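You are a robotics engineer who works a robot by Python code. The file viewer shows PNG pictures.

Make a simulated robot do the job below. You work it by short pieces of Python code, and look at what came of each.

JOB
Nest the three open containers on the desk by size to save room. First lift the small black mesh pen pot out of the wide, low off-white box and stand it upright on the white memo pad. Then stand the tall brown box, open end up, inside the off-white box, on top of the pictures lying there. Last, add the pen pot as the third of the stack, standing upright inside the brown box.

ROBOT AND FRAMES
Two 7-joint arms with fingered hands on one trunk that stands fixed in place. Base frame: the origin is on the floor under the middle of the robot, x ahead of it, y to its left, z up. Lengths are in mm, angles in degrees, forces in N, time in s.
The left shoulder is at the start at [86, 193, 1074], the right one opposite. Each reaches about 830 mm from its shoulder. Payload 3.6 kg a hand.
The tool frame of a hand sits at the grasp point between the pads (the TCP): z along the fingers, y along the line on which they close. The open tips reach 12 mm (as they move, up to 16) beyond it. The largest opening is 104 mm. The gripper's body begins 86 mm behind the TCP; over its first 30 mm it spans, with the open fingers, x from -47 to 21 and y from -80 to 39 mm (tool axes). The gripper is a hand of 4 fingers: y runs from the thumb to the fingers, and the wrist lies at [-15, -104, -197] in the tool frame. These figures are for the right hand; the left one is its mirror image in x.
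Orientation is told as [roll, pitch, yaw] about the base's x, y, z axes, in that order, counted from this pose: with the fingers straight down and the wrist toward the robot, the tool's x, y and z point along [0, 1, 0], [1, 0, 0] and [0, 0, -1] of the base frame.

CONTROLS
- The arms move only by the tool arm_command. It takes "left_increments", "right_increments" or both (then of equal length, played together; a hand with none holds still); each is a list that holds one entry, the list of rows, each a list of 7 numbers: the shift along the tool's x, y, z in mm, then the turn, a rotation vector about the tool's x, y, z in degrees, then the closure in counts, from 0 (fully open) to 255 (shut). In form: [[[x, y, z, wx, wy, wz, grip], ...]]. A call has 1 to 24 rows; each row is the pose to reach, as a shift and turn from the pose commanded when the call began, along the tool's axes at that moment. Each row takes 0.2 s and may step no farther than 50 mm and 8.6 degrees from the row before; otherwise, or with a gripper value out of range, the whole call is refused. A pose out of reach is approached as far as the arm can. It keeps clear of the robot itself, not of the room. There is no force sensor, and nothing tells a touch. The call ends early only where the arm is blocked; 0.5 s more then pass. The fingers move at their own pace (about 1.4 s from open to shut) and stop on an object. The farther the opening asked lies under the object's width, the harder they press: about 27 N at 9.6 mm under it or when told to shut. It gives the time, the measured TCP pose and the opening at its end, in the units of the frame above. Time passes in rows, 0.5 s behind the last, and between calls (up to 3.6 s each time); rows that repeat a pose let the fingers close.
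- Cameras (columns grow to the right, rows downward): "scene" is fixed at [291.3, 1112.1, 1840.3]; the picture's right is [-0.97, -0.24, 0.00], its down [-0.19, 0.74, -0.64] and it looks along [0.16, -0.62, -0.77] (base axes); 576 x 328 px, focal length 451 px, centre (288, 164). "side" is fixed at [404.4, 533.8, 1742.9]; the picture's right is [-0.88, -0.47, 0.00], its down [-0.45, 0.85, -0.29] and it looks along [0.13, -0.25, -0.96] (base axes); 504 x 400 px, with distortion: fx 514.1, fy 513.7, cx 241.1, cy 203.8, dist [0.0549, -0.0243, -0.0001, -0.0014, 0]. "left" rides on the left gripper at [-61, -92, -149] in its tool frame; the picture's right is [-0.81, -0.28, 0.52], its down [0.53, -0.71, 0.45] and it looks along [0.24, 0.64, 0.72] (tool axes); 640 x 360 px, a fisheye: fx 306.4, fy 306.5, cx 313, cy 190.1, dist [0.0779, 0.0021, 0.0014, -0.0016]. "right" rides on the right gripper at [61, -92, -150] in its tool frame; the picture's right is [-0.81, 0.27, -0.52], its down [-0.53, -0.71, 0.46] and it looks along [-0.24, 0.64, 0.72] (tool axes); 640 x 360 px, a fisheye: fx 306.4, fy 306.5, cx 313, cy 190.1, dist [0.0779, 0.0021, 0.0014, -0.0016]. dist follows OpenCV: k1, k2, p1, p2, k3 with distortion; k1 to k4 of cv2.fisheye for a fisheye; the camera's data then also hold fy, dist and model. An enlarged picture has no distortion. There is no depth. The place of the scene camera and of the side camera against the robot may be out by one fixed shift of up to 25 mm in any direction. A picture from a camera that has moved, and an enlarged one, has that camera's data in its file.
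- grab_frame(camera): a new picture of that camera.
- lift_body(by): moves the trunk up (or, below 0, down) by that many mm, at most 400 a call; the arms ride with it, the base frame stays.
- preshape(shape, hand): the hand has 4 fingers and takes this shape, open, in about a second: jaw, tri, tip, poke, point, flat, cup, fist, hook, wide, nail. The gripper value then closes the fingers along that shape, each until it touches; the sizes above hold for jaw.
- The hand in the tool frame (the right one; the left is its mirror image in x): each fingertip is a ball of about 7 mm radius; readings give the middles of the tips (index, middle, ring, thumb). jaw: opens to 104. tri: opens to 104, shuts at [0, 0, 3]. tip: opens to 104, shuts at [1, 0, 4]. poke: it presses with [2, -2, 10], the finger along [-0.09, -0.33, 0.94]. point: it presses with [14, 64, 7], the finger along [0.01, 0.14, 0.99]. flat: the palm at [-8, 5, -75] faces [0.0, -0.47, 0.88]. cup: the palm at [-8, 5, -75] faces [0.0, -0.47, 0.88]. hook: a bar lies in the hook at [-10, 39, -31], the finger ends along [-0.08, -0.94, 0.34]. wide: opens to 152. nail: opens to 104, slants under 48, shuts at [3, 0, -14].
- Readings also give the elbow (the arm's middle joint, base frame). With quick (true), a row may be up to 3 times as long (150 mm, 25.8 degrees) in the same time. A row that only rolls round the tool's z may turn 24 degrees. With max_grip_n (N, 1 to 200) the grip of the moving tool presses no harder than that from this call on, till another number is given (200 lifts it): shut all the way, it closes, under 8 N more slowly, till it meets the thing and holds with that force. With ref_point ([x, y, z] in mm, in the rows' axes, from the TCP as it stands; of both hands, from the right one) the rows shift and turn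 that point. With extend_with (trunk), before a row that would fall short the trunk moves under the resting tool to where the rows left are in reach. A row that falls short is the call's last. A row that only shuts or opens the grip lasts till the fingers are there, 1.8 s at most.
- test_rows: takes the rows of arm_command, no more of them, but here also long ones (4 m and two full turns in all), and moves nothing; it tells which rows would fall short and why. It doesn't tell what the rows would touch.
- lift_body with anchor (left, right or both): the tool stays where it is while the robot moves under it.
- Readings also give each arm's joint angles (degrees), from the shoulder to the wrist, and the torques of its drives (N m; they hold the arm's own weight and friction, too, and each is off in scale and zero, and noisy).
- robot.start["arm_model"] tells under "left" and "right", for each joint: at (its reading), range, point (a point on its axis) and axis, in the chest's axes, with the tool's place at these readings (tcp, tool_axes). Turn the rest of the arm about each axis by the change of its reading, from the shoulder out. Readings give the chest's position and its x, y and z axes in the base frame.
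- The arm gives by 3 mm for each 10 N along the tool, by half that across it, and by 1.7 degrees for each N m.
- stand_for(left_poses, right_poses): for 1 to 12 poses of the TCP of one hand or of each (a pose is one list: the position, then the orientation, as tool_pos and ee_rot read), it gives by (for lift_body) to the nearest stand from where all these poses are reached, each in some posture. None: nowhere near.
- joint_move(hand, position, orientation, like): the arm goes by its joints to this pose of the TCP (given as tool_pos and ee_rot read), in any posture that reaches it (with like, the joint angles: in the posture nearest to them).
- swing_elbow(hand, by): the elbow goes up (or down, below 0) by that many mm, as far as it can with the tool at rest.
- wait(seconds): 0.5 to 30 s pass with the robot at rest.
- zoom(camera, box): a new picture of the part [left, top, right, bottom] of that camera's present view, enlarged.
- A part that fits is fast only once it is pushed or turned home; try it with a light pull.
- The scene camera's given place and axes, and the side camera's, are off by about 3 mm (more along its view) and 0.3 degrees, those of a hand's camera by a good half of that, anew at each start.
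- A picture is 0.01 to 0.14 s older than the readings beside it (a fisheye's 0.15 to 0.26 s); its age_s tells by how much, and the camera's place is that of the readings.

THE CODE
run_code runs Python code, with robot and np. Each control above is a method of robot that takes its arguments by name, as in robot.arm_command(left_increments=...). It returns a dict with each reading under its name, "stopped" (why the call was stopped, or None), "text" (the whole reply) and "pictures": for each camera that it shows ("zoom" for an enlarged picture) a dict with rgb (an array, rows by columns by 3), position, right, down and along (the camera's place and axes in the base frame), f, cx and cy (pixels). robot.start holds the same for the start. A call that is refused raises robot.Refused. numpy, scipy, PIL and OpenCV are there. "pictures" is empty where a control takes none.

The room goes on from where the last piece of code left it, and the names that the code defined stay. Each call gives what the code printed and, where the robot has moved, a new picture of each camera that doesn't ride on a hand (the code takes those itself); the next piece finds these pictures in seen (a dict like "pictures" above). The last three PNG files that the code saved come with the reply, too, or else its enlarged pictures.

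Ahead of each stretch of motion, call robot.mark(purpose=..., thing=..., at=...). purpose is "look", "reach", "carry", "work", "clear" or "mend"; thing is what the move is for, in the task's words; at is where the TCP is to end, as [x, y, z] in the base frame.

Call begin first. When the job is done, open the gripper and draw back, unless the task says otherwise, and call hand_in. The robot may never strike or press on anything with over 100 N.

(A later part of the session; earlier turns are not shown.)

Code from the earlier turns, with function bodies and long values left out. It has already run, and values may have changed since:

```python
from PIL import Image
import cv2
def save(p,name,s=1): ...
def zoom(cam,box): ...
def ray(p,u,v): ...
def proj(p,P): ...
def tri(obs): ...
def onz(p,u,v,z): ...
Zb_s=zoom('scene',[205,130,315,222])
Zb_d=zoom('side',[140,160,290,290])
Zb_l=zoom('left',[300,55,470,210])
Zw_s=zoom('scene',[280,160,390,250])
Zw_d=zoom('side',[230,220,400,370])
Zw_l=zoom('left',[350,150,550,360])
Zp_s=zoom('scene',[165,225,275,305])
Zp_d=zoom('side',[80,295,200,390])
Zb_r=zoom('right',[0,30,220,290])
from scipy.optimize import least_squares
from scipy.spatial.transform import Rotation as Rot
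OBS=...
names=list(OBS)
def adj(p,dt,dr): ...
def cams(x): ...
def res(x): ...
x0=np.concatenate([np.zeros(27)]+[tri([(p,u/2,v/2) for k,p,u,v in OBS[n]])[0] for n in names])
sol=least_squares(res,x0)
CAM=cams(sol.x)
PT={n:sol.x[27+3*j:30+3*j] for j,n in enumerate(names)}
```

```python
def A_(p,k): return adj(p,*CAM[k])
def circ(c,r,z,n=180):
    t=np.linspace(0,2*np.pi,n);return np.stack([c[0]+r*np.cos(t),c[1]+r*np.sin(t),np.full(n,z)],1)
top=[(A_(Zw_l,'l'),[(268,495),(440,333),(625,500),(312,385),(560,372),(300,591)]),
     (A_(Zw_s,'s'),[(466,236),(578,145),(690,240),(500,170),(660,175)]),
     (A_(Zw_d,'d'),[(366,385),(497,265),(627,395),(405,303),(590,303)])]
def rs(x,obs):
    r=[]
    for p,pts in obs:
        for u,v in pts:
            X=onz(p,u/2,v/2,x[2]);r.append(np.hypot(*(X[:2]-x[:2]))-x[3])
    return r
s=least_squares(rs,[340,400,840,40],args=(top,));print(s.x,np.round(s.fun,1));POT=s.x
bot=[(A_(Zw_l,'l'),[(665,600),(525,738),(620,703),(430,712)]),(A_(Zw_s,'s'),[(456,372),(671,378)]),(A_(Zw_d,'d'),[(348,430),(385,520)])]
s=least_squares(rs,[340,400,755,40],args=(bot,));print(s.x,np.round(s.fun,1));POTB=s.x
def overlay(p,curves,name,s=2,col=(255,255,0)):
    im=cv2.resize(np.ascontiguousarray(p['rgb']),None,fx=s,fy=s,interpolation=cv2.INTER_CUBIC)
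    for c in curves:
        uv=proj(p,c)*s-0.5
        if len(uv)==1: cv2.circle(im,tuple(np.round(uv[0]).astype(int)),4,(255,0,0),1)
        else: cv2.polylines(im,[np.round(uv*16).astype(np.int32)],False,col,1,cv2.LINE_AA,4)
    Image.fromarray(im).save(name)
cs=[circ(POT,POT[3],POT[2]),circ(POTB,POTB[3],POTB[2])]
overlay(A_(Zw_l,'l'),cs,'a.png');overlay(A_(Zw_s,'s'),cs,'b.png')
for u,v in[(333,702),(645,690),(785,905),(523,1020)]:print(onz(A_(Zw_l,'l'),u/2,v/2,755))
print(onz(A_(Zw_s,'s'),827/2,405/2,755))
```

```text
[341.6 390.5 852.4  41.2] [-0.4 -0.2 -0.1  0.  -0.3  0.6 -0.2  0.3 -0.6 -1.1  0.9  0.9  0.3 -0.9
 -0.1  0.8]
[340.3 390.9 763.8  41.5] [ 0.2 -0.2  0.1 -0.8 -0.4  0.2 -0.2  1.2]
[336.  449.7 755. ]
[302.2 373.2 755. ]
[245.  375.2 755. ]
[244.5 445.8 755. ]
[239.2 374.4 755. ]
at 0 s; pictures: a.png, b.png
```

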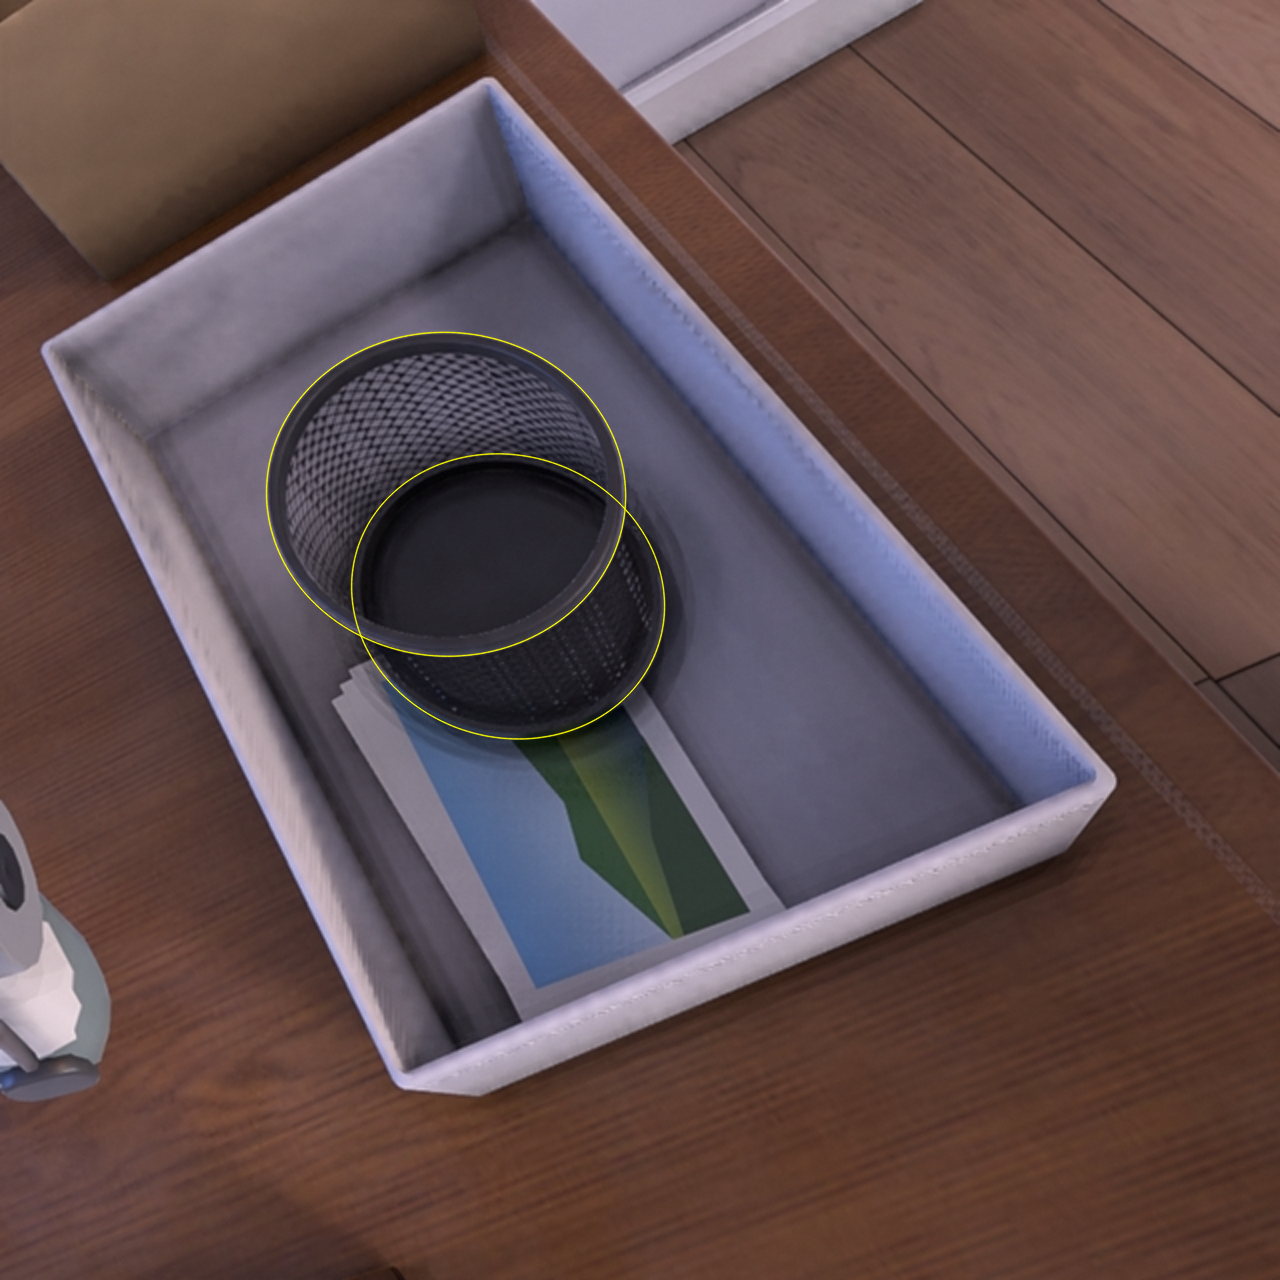

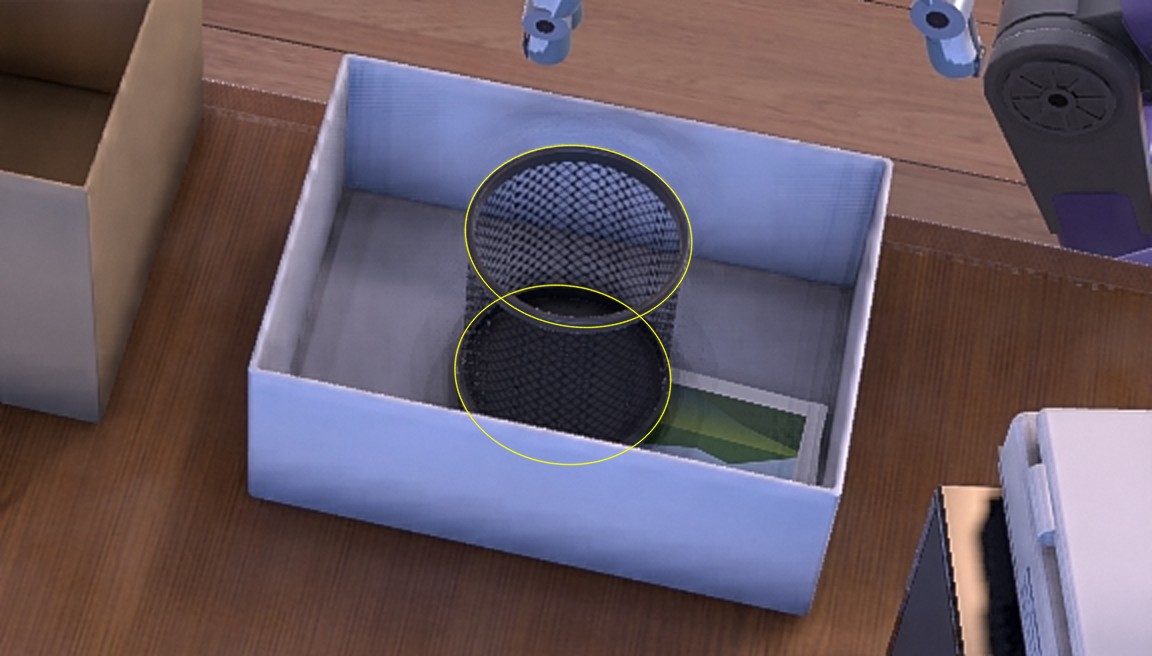

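```python
Zh=zoom('scene',[320,100,430,180]);Zh2=zoom('scene',[270,0,370,60]);Zpr=zoom('scene',[360,190,540,328])
def Rm(rpy):
    return Rot.from_euler('xyz',rpy,degrees=True).as_matrix()@np.array([[0,1,0],[1,0,0],[0,0,-1.]]).T
def T2B(r,P,h='left'): return np.array(r[h+'_tool_pos'])+np.atleast_2d(P)@Rm(r[h+'_ee_rot']).T
def grid(r,h,x):
    cs=[]
    for y in range(-100,101,20): cs.append(T2B(r,[[x,y,0],[x,y,-120]],h))
    for z in range(-120,1,20): cs.append(T2B(r,[[x,-100,z],[x,100,z]],h))
    return cs+[T2B(r,t,h) for t in r[h+'_fingertips']]
overlay(A_(Zh,'s'),grid(robot.start,'left',0),'a.png');overlay(A_(Zh2,'s'),grid(robot.start,'right',0),'b.png');save(Zpr,'c.png',2)
```

```text
at 0 s; pictures: a.png, b.png, c.png
```

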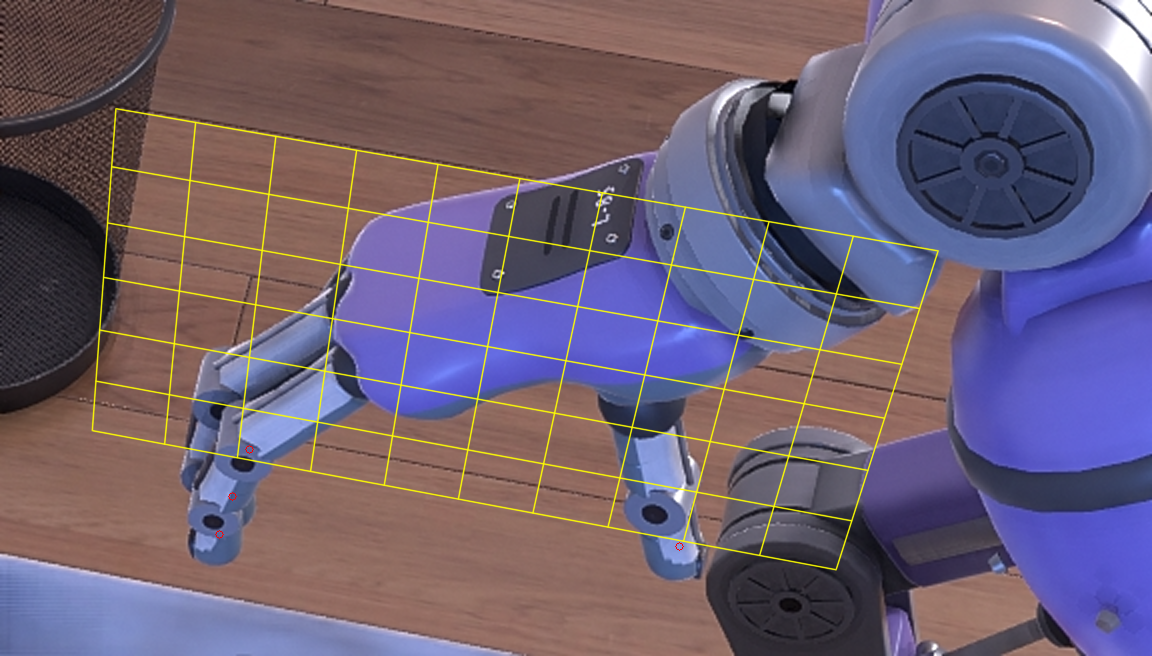

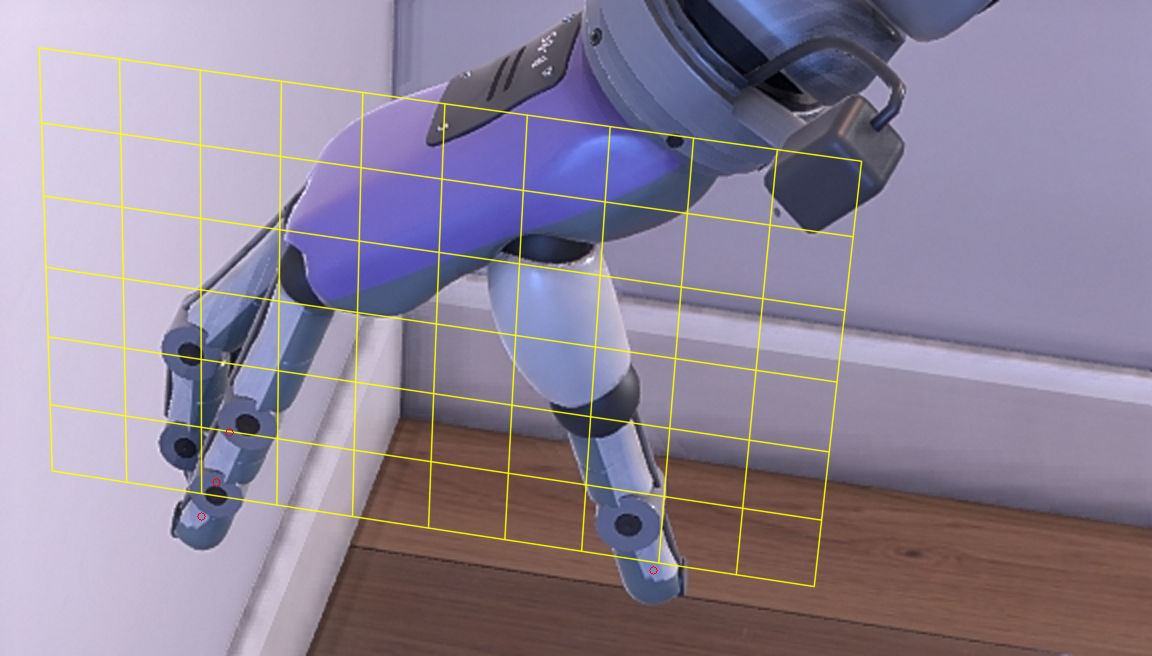

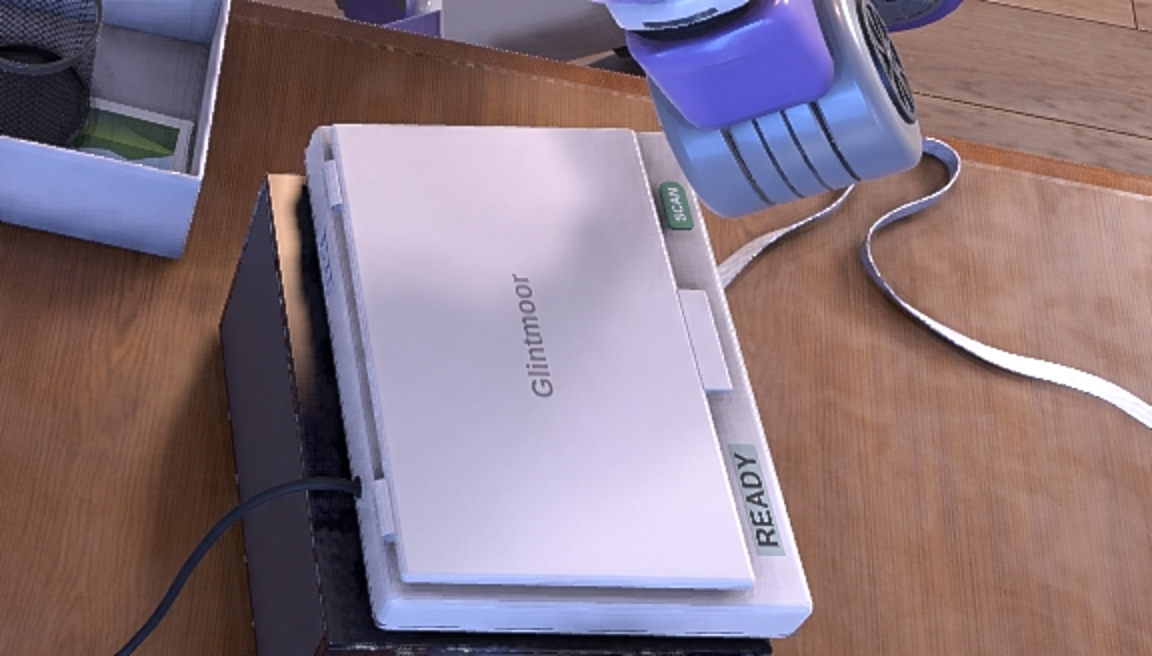

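```python
p=A_(Zpr,'s')
b=onz(p,110,327/2,750);print('stand foot',b)
for z in range(820,960,20):print(z,onz(p,134,87,z),onz(p,333/2,125/2,z),onz(p,812/2,605/2,z))
print('mug',tri([(A_(Zb_s,'s'),180/2,258/2),(A_(Zb_l,'l'),282/2,388/2),(A_(Zb_r,'r'),795/2,333/2)]))
print('handle',tri([(A_(Zb_s,'s'),372/2,285/2),(A_(Zb_d,'d'),228/2,265/2)]))
CMD={'p':np.array(robot.start['left_tool_pos']),'R':Rm([0,0,0.05])}
def mkrows(poses,c=None):
    c=c or CMD;rows=[]
    for P,R,g in poses:
        rows.append([float(v) for v in (*(c['R'].T@(np.array(P)-c['p'])),*np.degrees(Rot.from_matrix(c['R'].T@R).as_rotvec()))]+[int(round(g))])
    return rows
Y=lambda y:Rm([0,0,y])
t=robot.test_rows(left_increments=[mkrows([([341,386,910],Y(0),0),([341,386,845],Y(0),0),([341,386,950],Y(0),0),([581,600,950],Y(30),0),([581,600,845],Y(30),0),([581,600,950],Y(30),0),([558,365,960],Y(0),0),([558,365,890],Y(0),0),([558,365,1000],Y(0),0),([330,402,1000],Y(90),0),([330,402,895],Y(90),0),([330,402,845],Y(90),0)])])
print(t)
```

```text
stand foot [206.6 502.5 750. ]
820 [198.2 443.6 820. ] [166.8 402.8 820. ] [-77.9 619.7 820. ]
840 [200.1 457.  840. ] [169.3 417.1 840. ] [-70.5 629.6 840. ]
860 [201.9 470.4 860. ] [171.7 431.3 860. ] [-63.2 639.5 860. ]
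880 [203.7 483.8 880. ] [174.2 445.5 880. ] [-55.8 649.4 880. ]
900 [205.6 497.3 900. ] [176.7 459.8 900. ] [-48.4 659.3 900. ]
920 [207.4 510.7 920. ] [179.1 474.  920. ] [-41.1 669.2 920. ]
940 [209.2 524.1 940. ] [181.6 488.2 940. ] [-33.7 679.  940. ]
mug (array([713.1, 386.5, 845.5]), [1.0, 1.3, 1.2])
handle (array([644.6, 360.8, 818.7]), [1.4, 1.4])
{'stopped': None, 'text': 'every row is in reach\nleft fingertips at the last pose, as now bent (base frame): [[336.0, 461.0, 841.0], [319.0, 462.0, 840.0], [302.0, 463.0, 844.0], [330.0, 344.0, 842.0]]', 'every row is in reach': '', 'left fingertips at the last pose, as now bent (base frame)': [[336.0, 461.0, 841.0], [319.0, 462.0, 840.0], [302.0, 463.0, 844.0], [330.0, 344.0, 842.0]], 'pictures': {}}
at 0 s; pictures: scene, side
```

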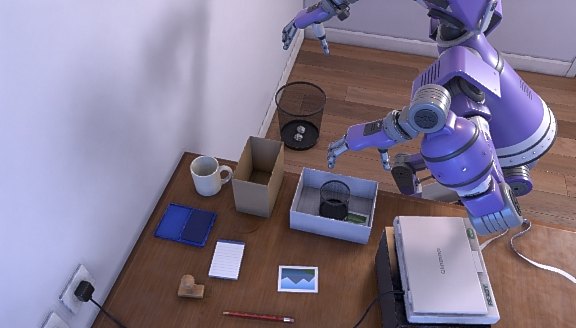

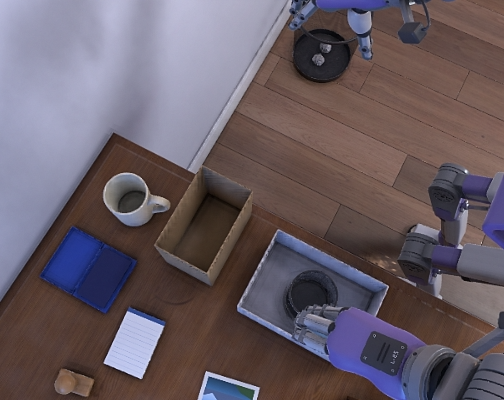

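```python
AM=robot.start['arm_model']['left']
def fk(q,r=robot.start):
    Cp=np.array(r['chest position']);Cr=np.array(r['chest axes']).T
    R=np.eye(3);t=np.zeros(3);pts=[];axs=[]
    for i in range(7):
        a=np.array(AM['axis'][i]);a/=np.linalg.norm(a);p=np.array(AM['point'][i])
        pts.append(Cp+Cr@(R@p+t));axs.append(Cr@R@a)
        Ri=Rot.from_rotvec(a*np.radians(q[i]-AM['at'][i])).as_matrix()
        t=R@(p-Ri@p)+t;R=R@Ri
    return Cp+Cr@(R@np.array(AM['tcp'])+t),Cr@R@np.array(AM['tool_axes']).T,np.array(pts),np.array(axs)
q0=np.array(AM['at']);P,R,pts,axs=fk(q0);print(P,R,pts)
def jac(q,r):
    P,R,pts,axs=fk(q,r);return np.vstack([np.cross(axs,P-pts).T/300,axs.T]),P,R,pts
def ik(q,Pt,Rt,r=robot.start,n=30):
    q=q.copy()
    for _ in range(n):
        J,P,R,pts=jac(q,r);e=np.r_[(Pt-P)/300,Rot.from_matrix(Rt@R.T).as_rotvec()]
        if np.linalg.norm(e)<1e-4:break
        q+=np.degrees(np.linalg.pinv(J)@e)
    return q
def simpath(q,wps,r=robot.start):
    P,R,_,_=fk(q,r)
    for Pt,Rt in wps:
        Pt=np.array(Pt,float);rv=Rot.from_matrix(Rt@R.T).as_rotvec()
        for s in np.linspace(0,1,21)[1:]:
            q=ik(q,P+(Pt-P)*s,Rot.from_rotvec(rv*s).as_matrix()@R,r)
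        P,R=Pt,Rt;print(Pt,q,'elbow',fk(q,r)[2][3])
    return q
W=[([330,400,990],Y(0)),([341,386,910],Y(0)),([341,386,845],Y(0)),([341,386,950],Y(0)),([581,600,950],Y(30)),([581,600,845],Y(30)),([581,600,950],Y(30)),([558,365,960],Y(0)),([558,365,890],Y(0)),([558,365,1000],Y(0)),([330,402,1000],Y(90)),([330,402,895],Y(90)),([330,402,845],Y(90))]
q=simpath(q0,W)
```

```text
[ 291.9  451.5 1064.2] [[ 0.  1. -0.]
 [ 1. -0.  0.]
 [ 0. -0. -1.]] [[  86.4  123.6 1073.6]
 [  86.4  191.6 1073.6]
 [  56.6  278.7 1056.8]
 [   3.3  491.9 1039.6]
 [  62.5  503.  1115.2]
 [ 187.4  466.4 1261.5]
 [ 220.6  466.4 1217.6]]
[330. 400. 990.] [-30.   65.6  99.3 134.5  92.7 -86.3  20.3] elbow [  -8.4  487.6 1032.8]
[341. 386. 910.] [-34.6  61.   84.3 140.2  79.7 -71.9  22.5] elbow [ -30.   478.5 1025. ]
[341. 386. 845.] [-37.8  58.5  71.1 140.3  67.8 -60.5  23. ] elbow [ -43.4  472.1 1021.2]
[341. 386. 950.] [-32.3  64.2  91.8 138.5  86.1 -78.8  23.1] elbow [ -14.7  485.1 1030.5]
[581. 600. 950.] [-40.5 108.4  82.6  61.   78.  -63.8  21.2] elbow [ 208.9  478.5 1103.5]
[581. 600. 845.] [-52.5 107.3  78.3  62.8  79.1 -48.7  26.4] elbow [ 206.6  481.  1074.9]
[581. 600. 950.] [-40.5 108.4  82.6  61.   78.  -63.8  21.2] elbow [ 208.9  478.5 1103.5]
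[558. 365. 960.] [-38.1 104.7  84.1 102.6  79.3 -67.3  29.7] elbow [ 189.5  486.  1103.6]
[558. 365. 890.] [-45.  103.3  79.7 104.8  73.1 -57.6  33.6] elbow [ 185.2  488.7 1087.5]
[ 558.  365. 1000.] [-34.3 106.5  86.4 100.   82.2 -72.7  27.9] elbow [ 195.6  482.5 1114.9]
[ 330.  402. 1000.] [ -25.9   94.5   88.3  135.8   82.5 -134.8  127.5] elbow [ 133.   500.4 1099.6]
[330. 402. 895.] [ -37.9   89.5   76.7  141.7   67.7 -120.8  133.4] elbow [ 112.6  503.9 1075.1]
[330. 402. 845.] [ -44.1   89.7   70.4  141.5   59.7 -113.8  137.3] elbow [ 113.5  503.8 1069.4]
at 0 s; pictures: none, as the robot has not moved
```

```python
W=[([330,400,990],Y(0)),([341,386,910],Y(0)),([341,386,845],Y(0)),([341,386,950],Y(0)),([581,600,950],Y(0)),([581,600,845],Y(0)),([581,600,950],Y(0)),([558,365,960],Y(0)),([558,365,890],Y(0)),([558,365,1000],Y(0)),([330,402,1000],Y(-90)),([330,402,895],Y(-90)),([330,402,960],Y(-90)),([581,600,930],Y(0)),([581,600,845],Y(0)),([581,600,1020],Y(0)),([326,397,1020],Y(0)),([326,397,848],Y(0))]
q=simpath(q0,W)
print(robot.test_rows(left_increments=[mkrows([(P,R,0) for P,R in W])])['text'])
```

```text
[330. 400. 990.] [-30.   65.6  99.3 134.5  92.7 -86.3  20.3] elbow [  -8.4  487.6 1032.8]
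[341. 386. 910.] [-34.6  61.   84.3 140.2  79.7 -71.9  22.5] elbow [ -30.   478.5 1025. ]
[341. 386. 845.] [-37.8  58.5  71.1 140.3  67.8 -60.5  23. ] elbow [ -43.4  472.1 1021.2]
[341. 386. 950.] [-32.3  64.2  91.8 138.5  86.1 -78.8  23.1] elbow [ -14.7  485.1 1030.5]
[581. 600. 950.] [-41.6 112.8  82.9  42.5 105.6 -64.8 -27.6] elbow [ 230.4  468.  1106.7]
[581. 600. 845.] [-56.4 111.2  82.4  45.1 113.8 -51.1 -31.2] elbow [ 226.1  472.1 1068.6]
[581. 600. 950.] [-41.6 112.8  82.9  42.5 105.6 -64.8 -27.6] elbow [ 230.4  468.  1106.7]
[558. 365. 960.] [-34.1 104.9  79.3 102.6  80.  -66.2  30. ] elbow [ 188.5  485.8 1108.7]
[558. 365. 890.] [-40.9 103.5  75.  104.8  73.6 -56.6  33.9] elbow [ 185.1  488.5 1092.2]
[ 558.  365. 1000.] [-30.4 106.7  81.6 100.   83.1 -71.5  28. ] elbow [ 193.9  482.3 1120.2]
[ 330.  402. 1000.] [ -27.1   84.1   87.1  101.3  131.1 -106.9  -69.3] elbow [  84.5  505.  1070.9]
[330. 402. 895.] [-34.4  78.7  75.7 106.1 124.8 -93.1 -81.2] elbow [  57.9  503.1 1054.7]
[330. 402. 960.] [ -30.    81.4   83.1  104.   128.6 -101.9  -73.8] elbow [  71.4  504.5 1062.5]
[581. 600. 930.] [-40.  112.2  74.7  44.1 111.1 -60.5 -28.3] elbow [ 226.9  469.9 1105.6]
[581. 600. 845.] [-52.3 111.5  74.7  45.1 118.2 -49.6 -32.2] elbow [ 227.1  471.6 1074.9]
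[ 581.  600. 1020.] [-30.4 119.7  75.6  31.5 108.3 -72.6 -30.9] elbow [ 251.   448.8 1144.3]
[ 326.  397. 1020.] [  -6.5   69.8   88.   132.5   93.4 -100.    22.7] elbow [  34.9  494.6 1012. ]
[326. 397. 848.] [-15.1  48.5  62.3 140.2  68.8 -76.4  11.8] elbow [-46.8 442.4 940.9]
every row is in reach
left fingertips at the last pose, as now bent (base frame): [[384.0, 392.0, 844.0], [385.0, 409.0, 843.0], [386.0, 426.0, 847.0], [267.0, 398.0, 845.0]]
at 0 s; pictures: scene, side
```

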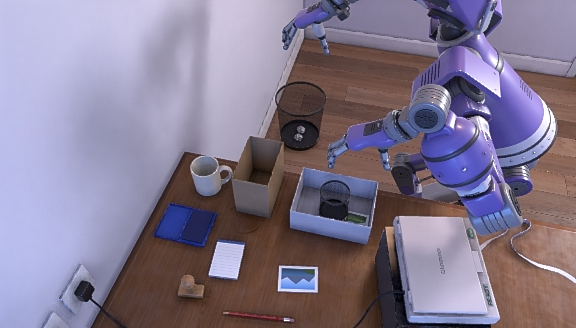

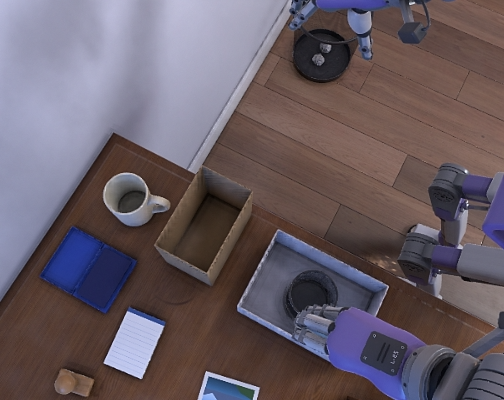

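```python
from scipy.interpolate import PchipInterpolator, CubicSpline
LAST={'r':robot.start}
def show(r):
    LAST['r']=r
    for k in['stopped','time','left_tool_pos','left_ee_rot','left_finger_gap','left_fingertips','left_joint angles','left_joint torques','left_elbow','chest position']:print(k,r.get(k))
CMD['g']=0;CMD['yaw']=0.05
def traj(wps,n,ease=(1,1)):
    # wps: [x,y,z,yaw,grip]; smooth curve, eased speed
    Wp=np.array([[*CMD['p'],CMD['yaw'],CMD['g']]]+wps,float)
    d=np.r_[0,np.cumsum(np.maximum(np.linalg.norm(np.diff(Wp[:,:3],axis=0),axis=1),np.abs(np.diff(Wp[:,3]))*4)+1e-3)]
    f=PchipInterpolator(d/d[-1],Wp)
    tt=(np.arange(n)+.5)/n
    v=np.minimum(1,np.minimum(tt/.25+(.15 if ease[0] else 9),(1-tt)/.3+(.1 if ease[1] else 9)))
    return f(np.cumsum(v)/v.sum())
def poses(T): return [(t[:3],Y(t[3]),t[4]) for t in T]
def chk(T):
    Tt=np.vstack([[*CMD['p'],CMD['yaw'],CMD['g']],T]);print('max step',np.linalg.norm(np.diff(Tt[:,:3],axis=0),axis=1).max().round(1),np.abs(np.diff(Tt[:,3])).max().round(1))
def go(T,**kw):
    T=np.array(T,float);r=robot.arm_command(left_increments=[mkrows(poses(T))],**kw)
    CMD.update(p=T[-1,:3].copy(),R=Y(T[-1,3]),yaw=T[-1,3],g=T[-1,4]);show(r)
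    if r['stopped']:print(r['text'])
    return r
robot.mark(purpose='reach',thing='black mesh pen pot',at=[341,386,845])
show(robot.preshape(shape='wide',hand='left'))
T=traj([[325,408,985,0,45]],5,ease=(1,0));chk(T);r=go(T)
print(r['pictures'].keys())
```

```text
stopped None
time 0.9
left_tool_pos [291.6, 452.1, 1065.4]
left_ee_rot [0.0, 0.0, 0.1]
left_finger_gap 150.1
left_fingertips [[-6.2, 81.6, -13.8], [10.6, 78.2, -11.3], [27.5, 79.3, -13.6], [-0.3, -83.8, -15.1]]
left_joint angles [-26.3, 68.6, 112.9, 120.7, 100.7, -102.3, 11.0]
left_joint torques [0.88, 6.66, 4.96, -1.01, -0.15, 0.78, 0.03]
left_elbow [3.1, 493.3, 1039.2]
chest position [69.8, -1.0, 1084.8]
max step 21.4 0.0
stopped None
time 2.4
left_tool_pos [326.0, 407.9, 983.4]
left_ee_rot [0.1, 0.1, 0.1]
left_finger_gap 128.0
left_fingertips [[-6.2, 69.0, -4.2], [10.4, 69.3, -2.6], [27.0, 71.4, -6.0], [-0.1, -72.6, -6.2]]
left_joint angles [-28.6, 63.8, 97.3, 134.4, 92.0, -86.2, 18.3]
left_joint torques [1.71, 5.4, 5.8, -0.99, -0.15, 0.77, 0.0]
left_elbow [-15.5, 486.9, 1022.8]
chest position [69.8, -1.0, 1084.8]
dict_keys([])
at 2 s; pictures: scene, side
```

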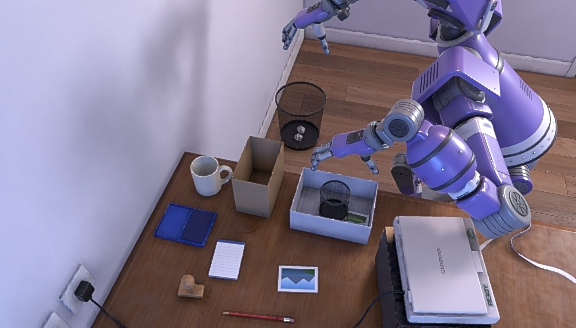

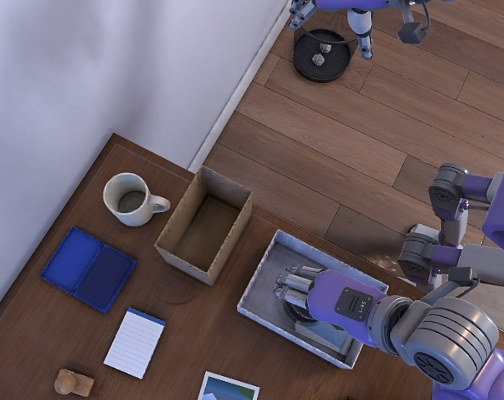

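```python
Zpr2=zoom('scene',[440,170,560,260]);save(Zpr2,'a.png',2)
p=A_(Zpr,'s')
for u,v in[(333,125),(635,130),(750,578),(402,575)]:print(onz(p,u/2,v/2,950))
L1=robot.grab_frame(camera='left')['pictures']['left']
overlay(L1,[circ(POT,POT[3],POT[2]),circ(POTB,POTB[3],POTB[2]),np.array([PT[k] for k in 'EFGHE']),np.array([PT[k] for k in 'ABCDA'])],'b.png')
q=simpath(np.array(r['left_joint angles']),[([341,386,900],Y(0)),([341,386,845],Y(0))])
```

```text
[182.8 495.4 950. ]
[ 41.6 462.5 950. ]
[ -5.6 678.4 950. ]
[134.6 712.6 950. ]
[341. 386. 900.] [-33.1  60.2  81.1 140.5  77.8 -71.1  22.2] elbow [ -31.8  476.8 1019.2]
[341. 386. 845.] [-35.8  58.1  69.9 140.3  67.7 -61.6  22.5] elbow [ -43.1  471.  1015.5]
at 2 s; pictures: a.png, b.png
```

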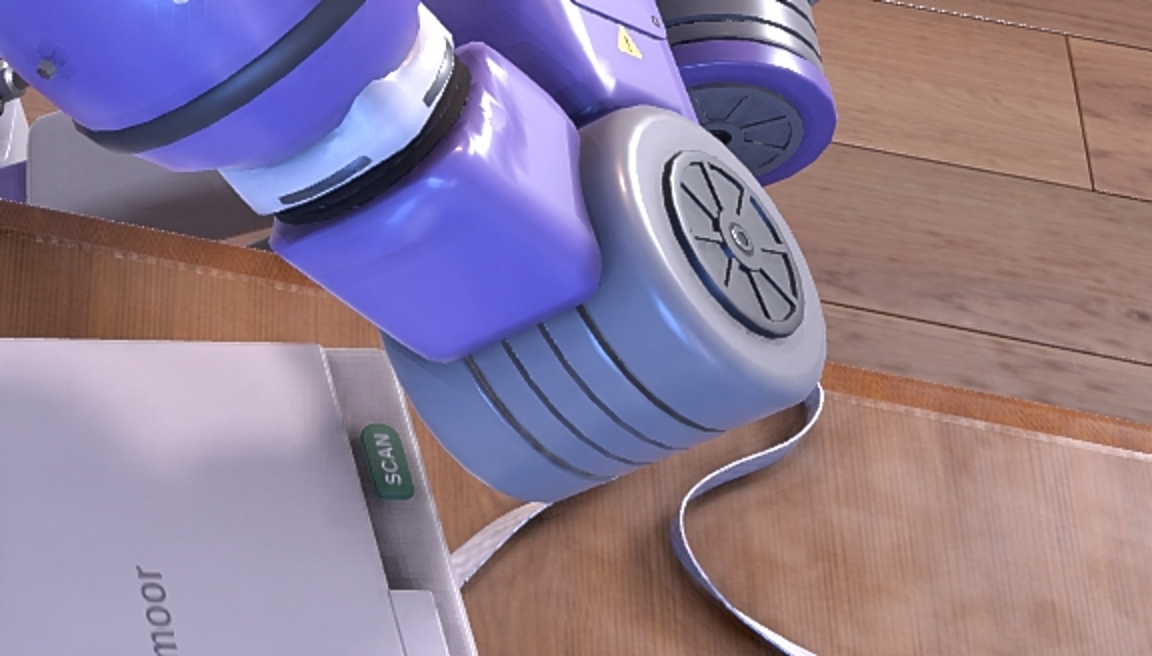

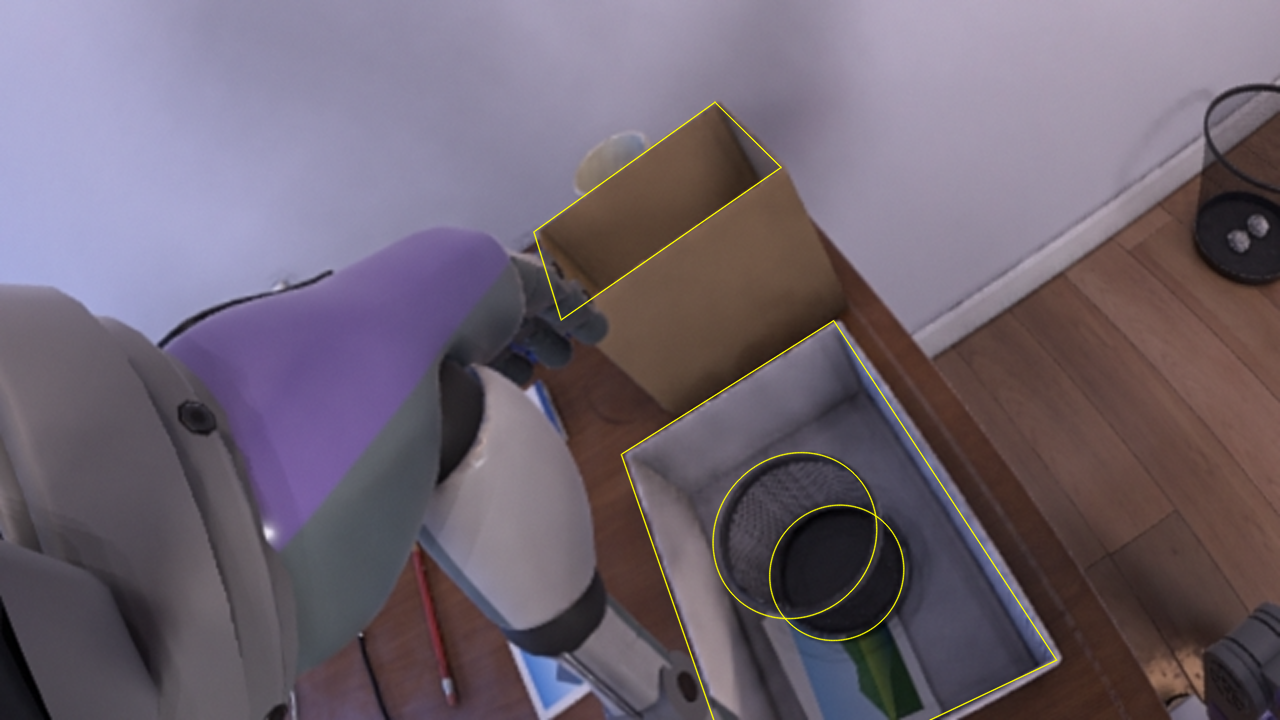

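```python
T=traj([[339,389,930,0,68],[341,385.6,885,0,75]],5,ease=(0,1));chk(T);r=go(T)
L2=robot.grab_frame(camera='left')['pictures']['left']
Z2=zoom('left',[230,180,450,360])
overlay(Z2,[circ(POT,POT[3],POT[2]),circ(POTB,POTB[3],POTB[2]),np.array([PT[k] for k in 'EFGHE'])]+[T2B(r,t) for t in r['left_fingertips']],'b.png')
```

```text
max step 24.5 0.0
stopped None
time 3.9
left_tool_pos [339.8, 385.4, 883.1]
left_ee_rot [0.0, 0.0, 0.1]
left_finger_gap 108.5
left_fingertips [[-5.8, 59.9, 0.6], [10.7, 61.3, 3.1], [26.4, 62.4, -1.2], [0.0, -61.6, 0.9]]
left_joint angles [-36.1, 59.3, 80.4, 141.1, 75.9, -67.8, 22.5]
left_joint torques [1.4, 4.65, 6.54, -0.02, -0.24, 0.57, 0.09]
left_elbow [-38.8, 478.0, 1020.2]
chest position [69.5, 0.2, 1080.8]
at 4 s; pictures: scene, side, b.png
```

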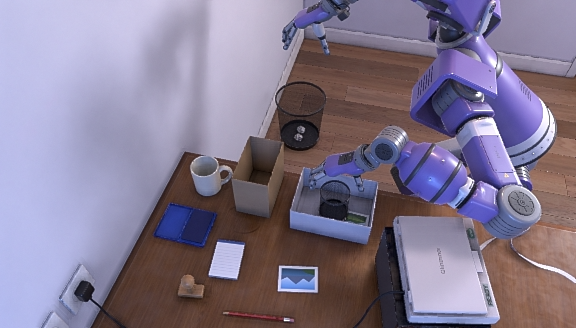

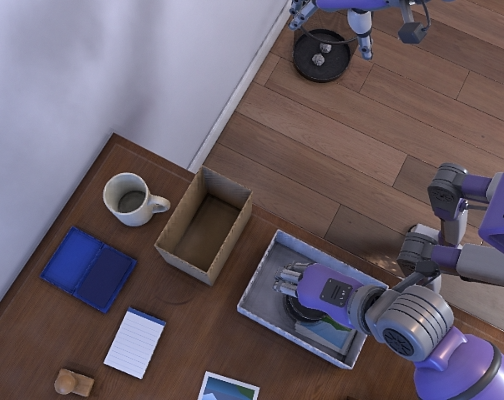

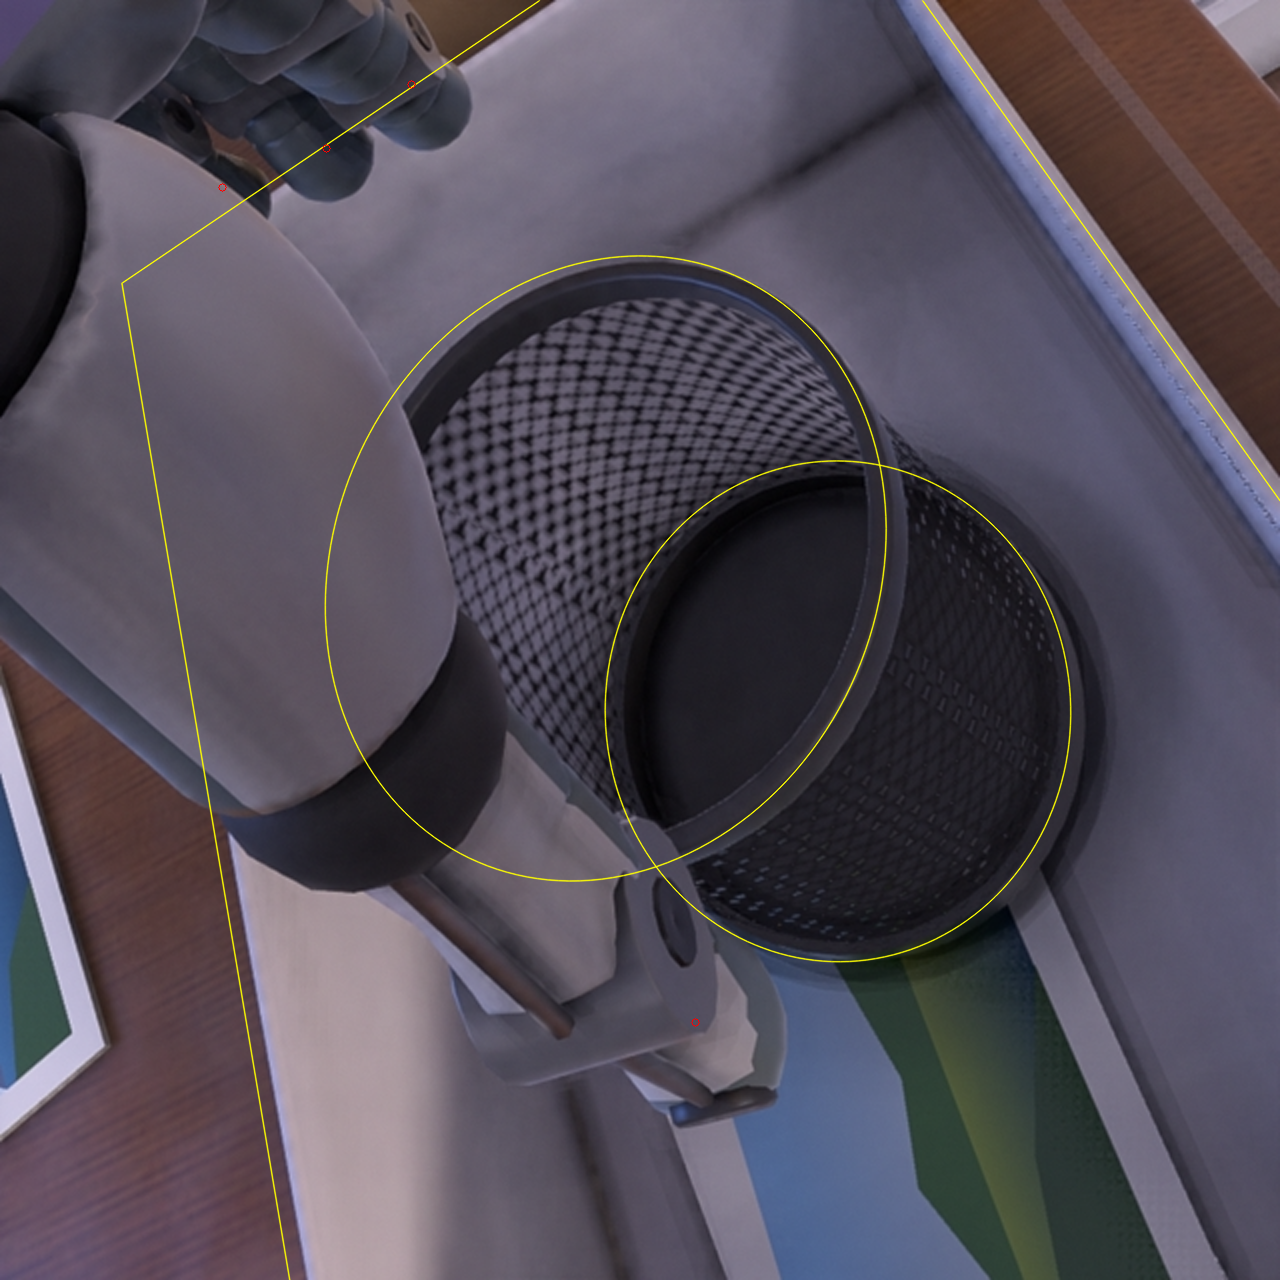

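```python
T=traj([[341.5,385.3,846,0,82]],4);T=np.vstack([T,T[-1]]);T[-1,4]=255
chk(T);r=go(T,max_grip_n=10)
Z3=zoom('left',[230,150,450,360]);save(Z3,'a.png',1.5)
Z3s=zoom('scene',[295,150,385,225]);save(Z3s,'b.png',2)
```

```text
max step 12.3 0.0
stopped None
time 7.0
left_tool_pos [340.6, 384.9, 845.1]
left_ee_rot [0.0, 0.0, 0.1]
left_finger_gap 80.3
left_fingertips [[-4.8, 48.0, 5.8], [11.6, 46.9, 4.0], [27.2, 44.7, -0.1], [-1.6, -41.7, 3.4]]
left_joint angles [-37.2, 58.5, 72.3, 140.8, 68.7, -61.6, 23.2]
left_joint torques [0.7, 4.37, 6.15, 0.26, -0.35, 0.61, 0.03]
left_elbow [-43.7, 475.5, 1017.4]
chest position [69.5, 0.1, 1080.8]
at 7 s; pictures: scene, side, a.png, b.png
```

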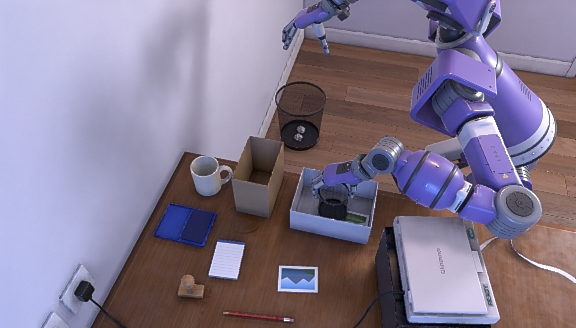

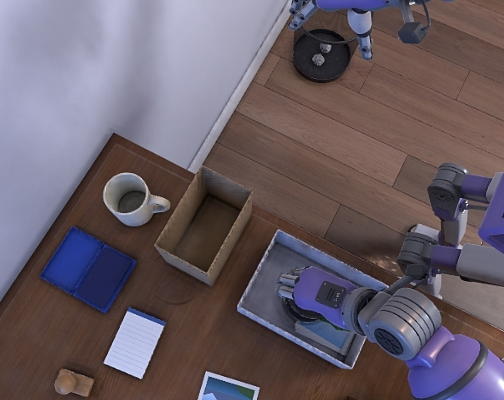

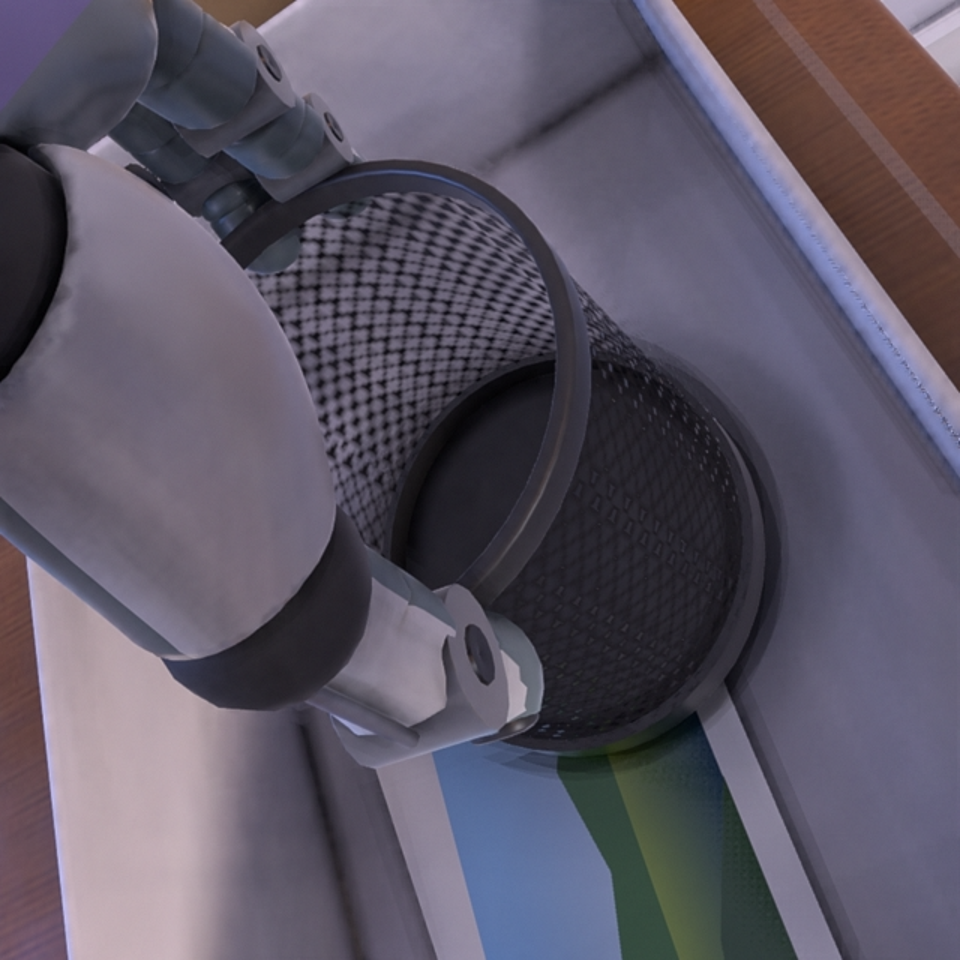

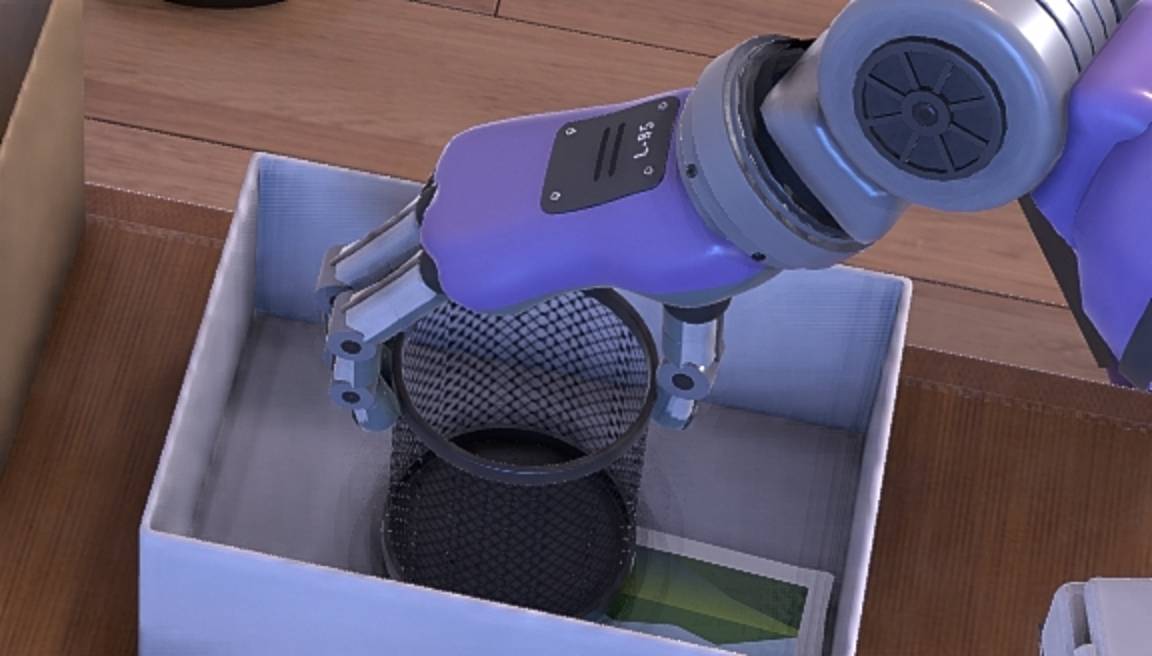

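```python
robot.mark(purpose='carry',thing='black mesh pen pot',at=[579,596,848])
T=traj([[341.5,385.3,905,0,255],[346,392,950,1,255]],6,ease=(1,0));chk(T);r=go(T)
Z4=zoom('left',[230,150,450,360]);save(Z4,'a.png',1.5)
Z4s=zoom('scene',[285,135,385,225]);save(Z4s,'b.png',2)
```

```text
max step 19.3 0.6
stopped None
time 8.7
left_tool_pos [344.1, 391.5, 948.4]
left_ee_rot [-0.1, 0.0, 1.0]
left_finger_gap 78.9
left_fingertips [[-5.1, 47.5, 6.0], [11.1, 44.8, 3.9], [27.8, 42.7, 0.3], [0.1, -42.4, 2.3]]
left_joint angles [-31.4, 64.5, 91.2, 137.7, 85.5, -79.3, 23.6]
left_joint torques [1.68, 5.45, 6.16, -1.14, -0.44, 0.88, -0.01]
left_elbow [-11.1, 484.9, 1025.6]
chest position [70.4, -0.0, 1081.0]
at 9 s; pictures: scene, side, a.png, b.png
```

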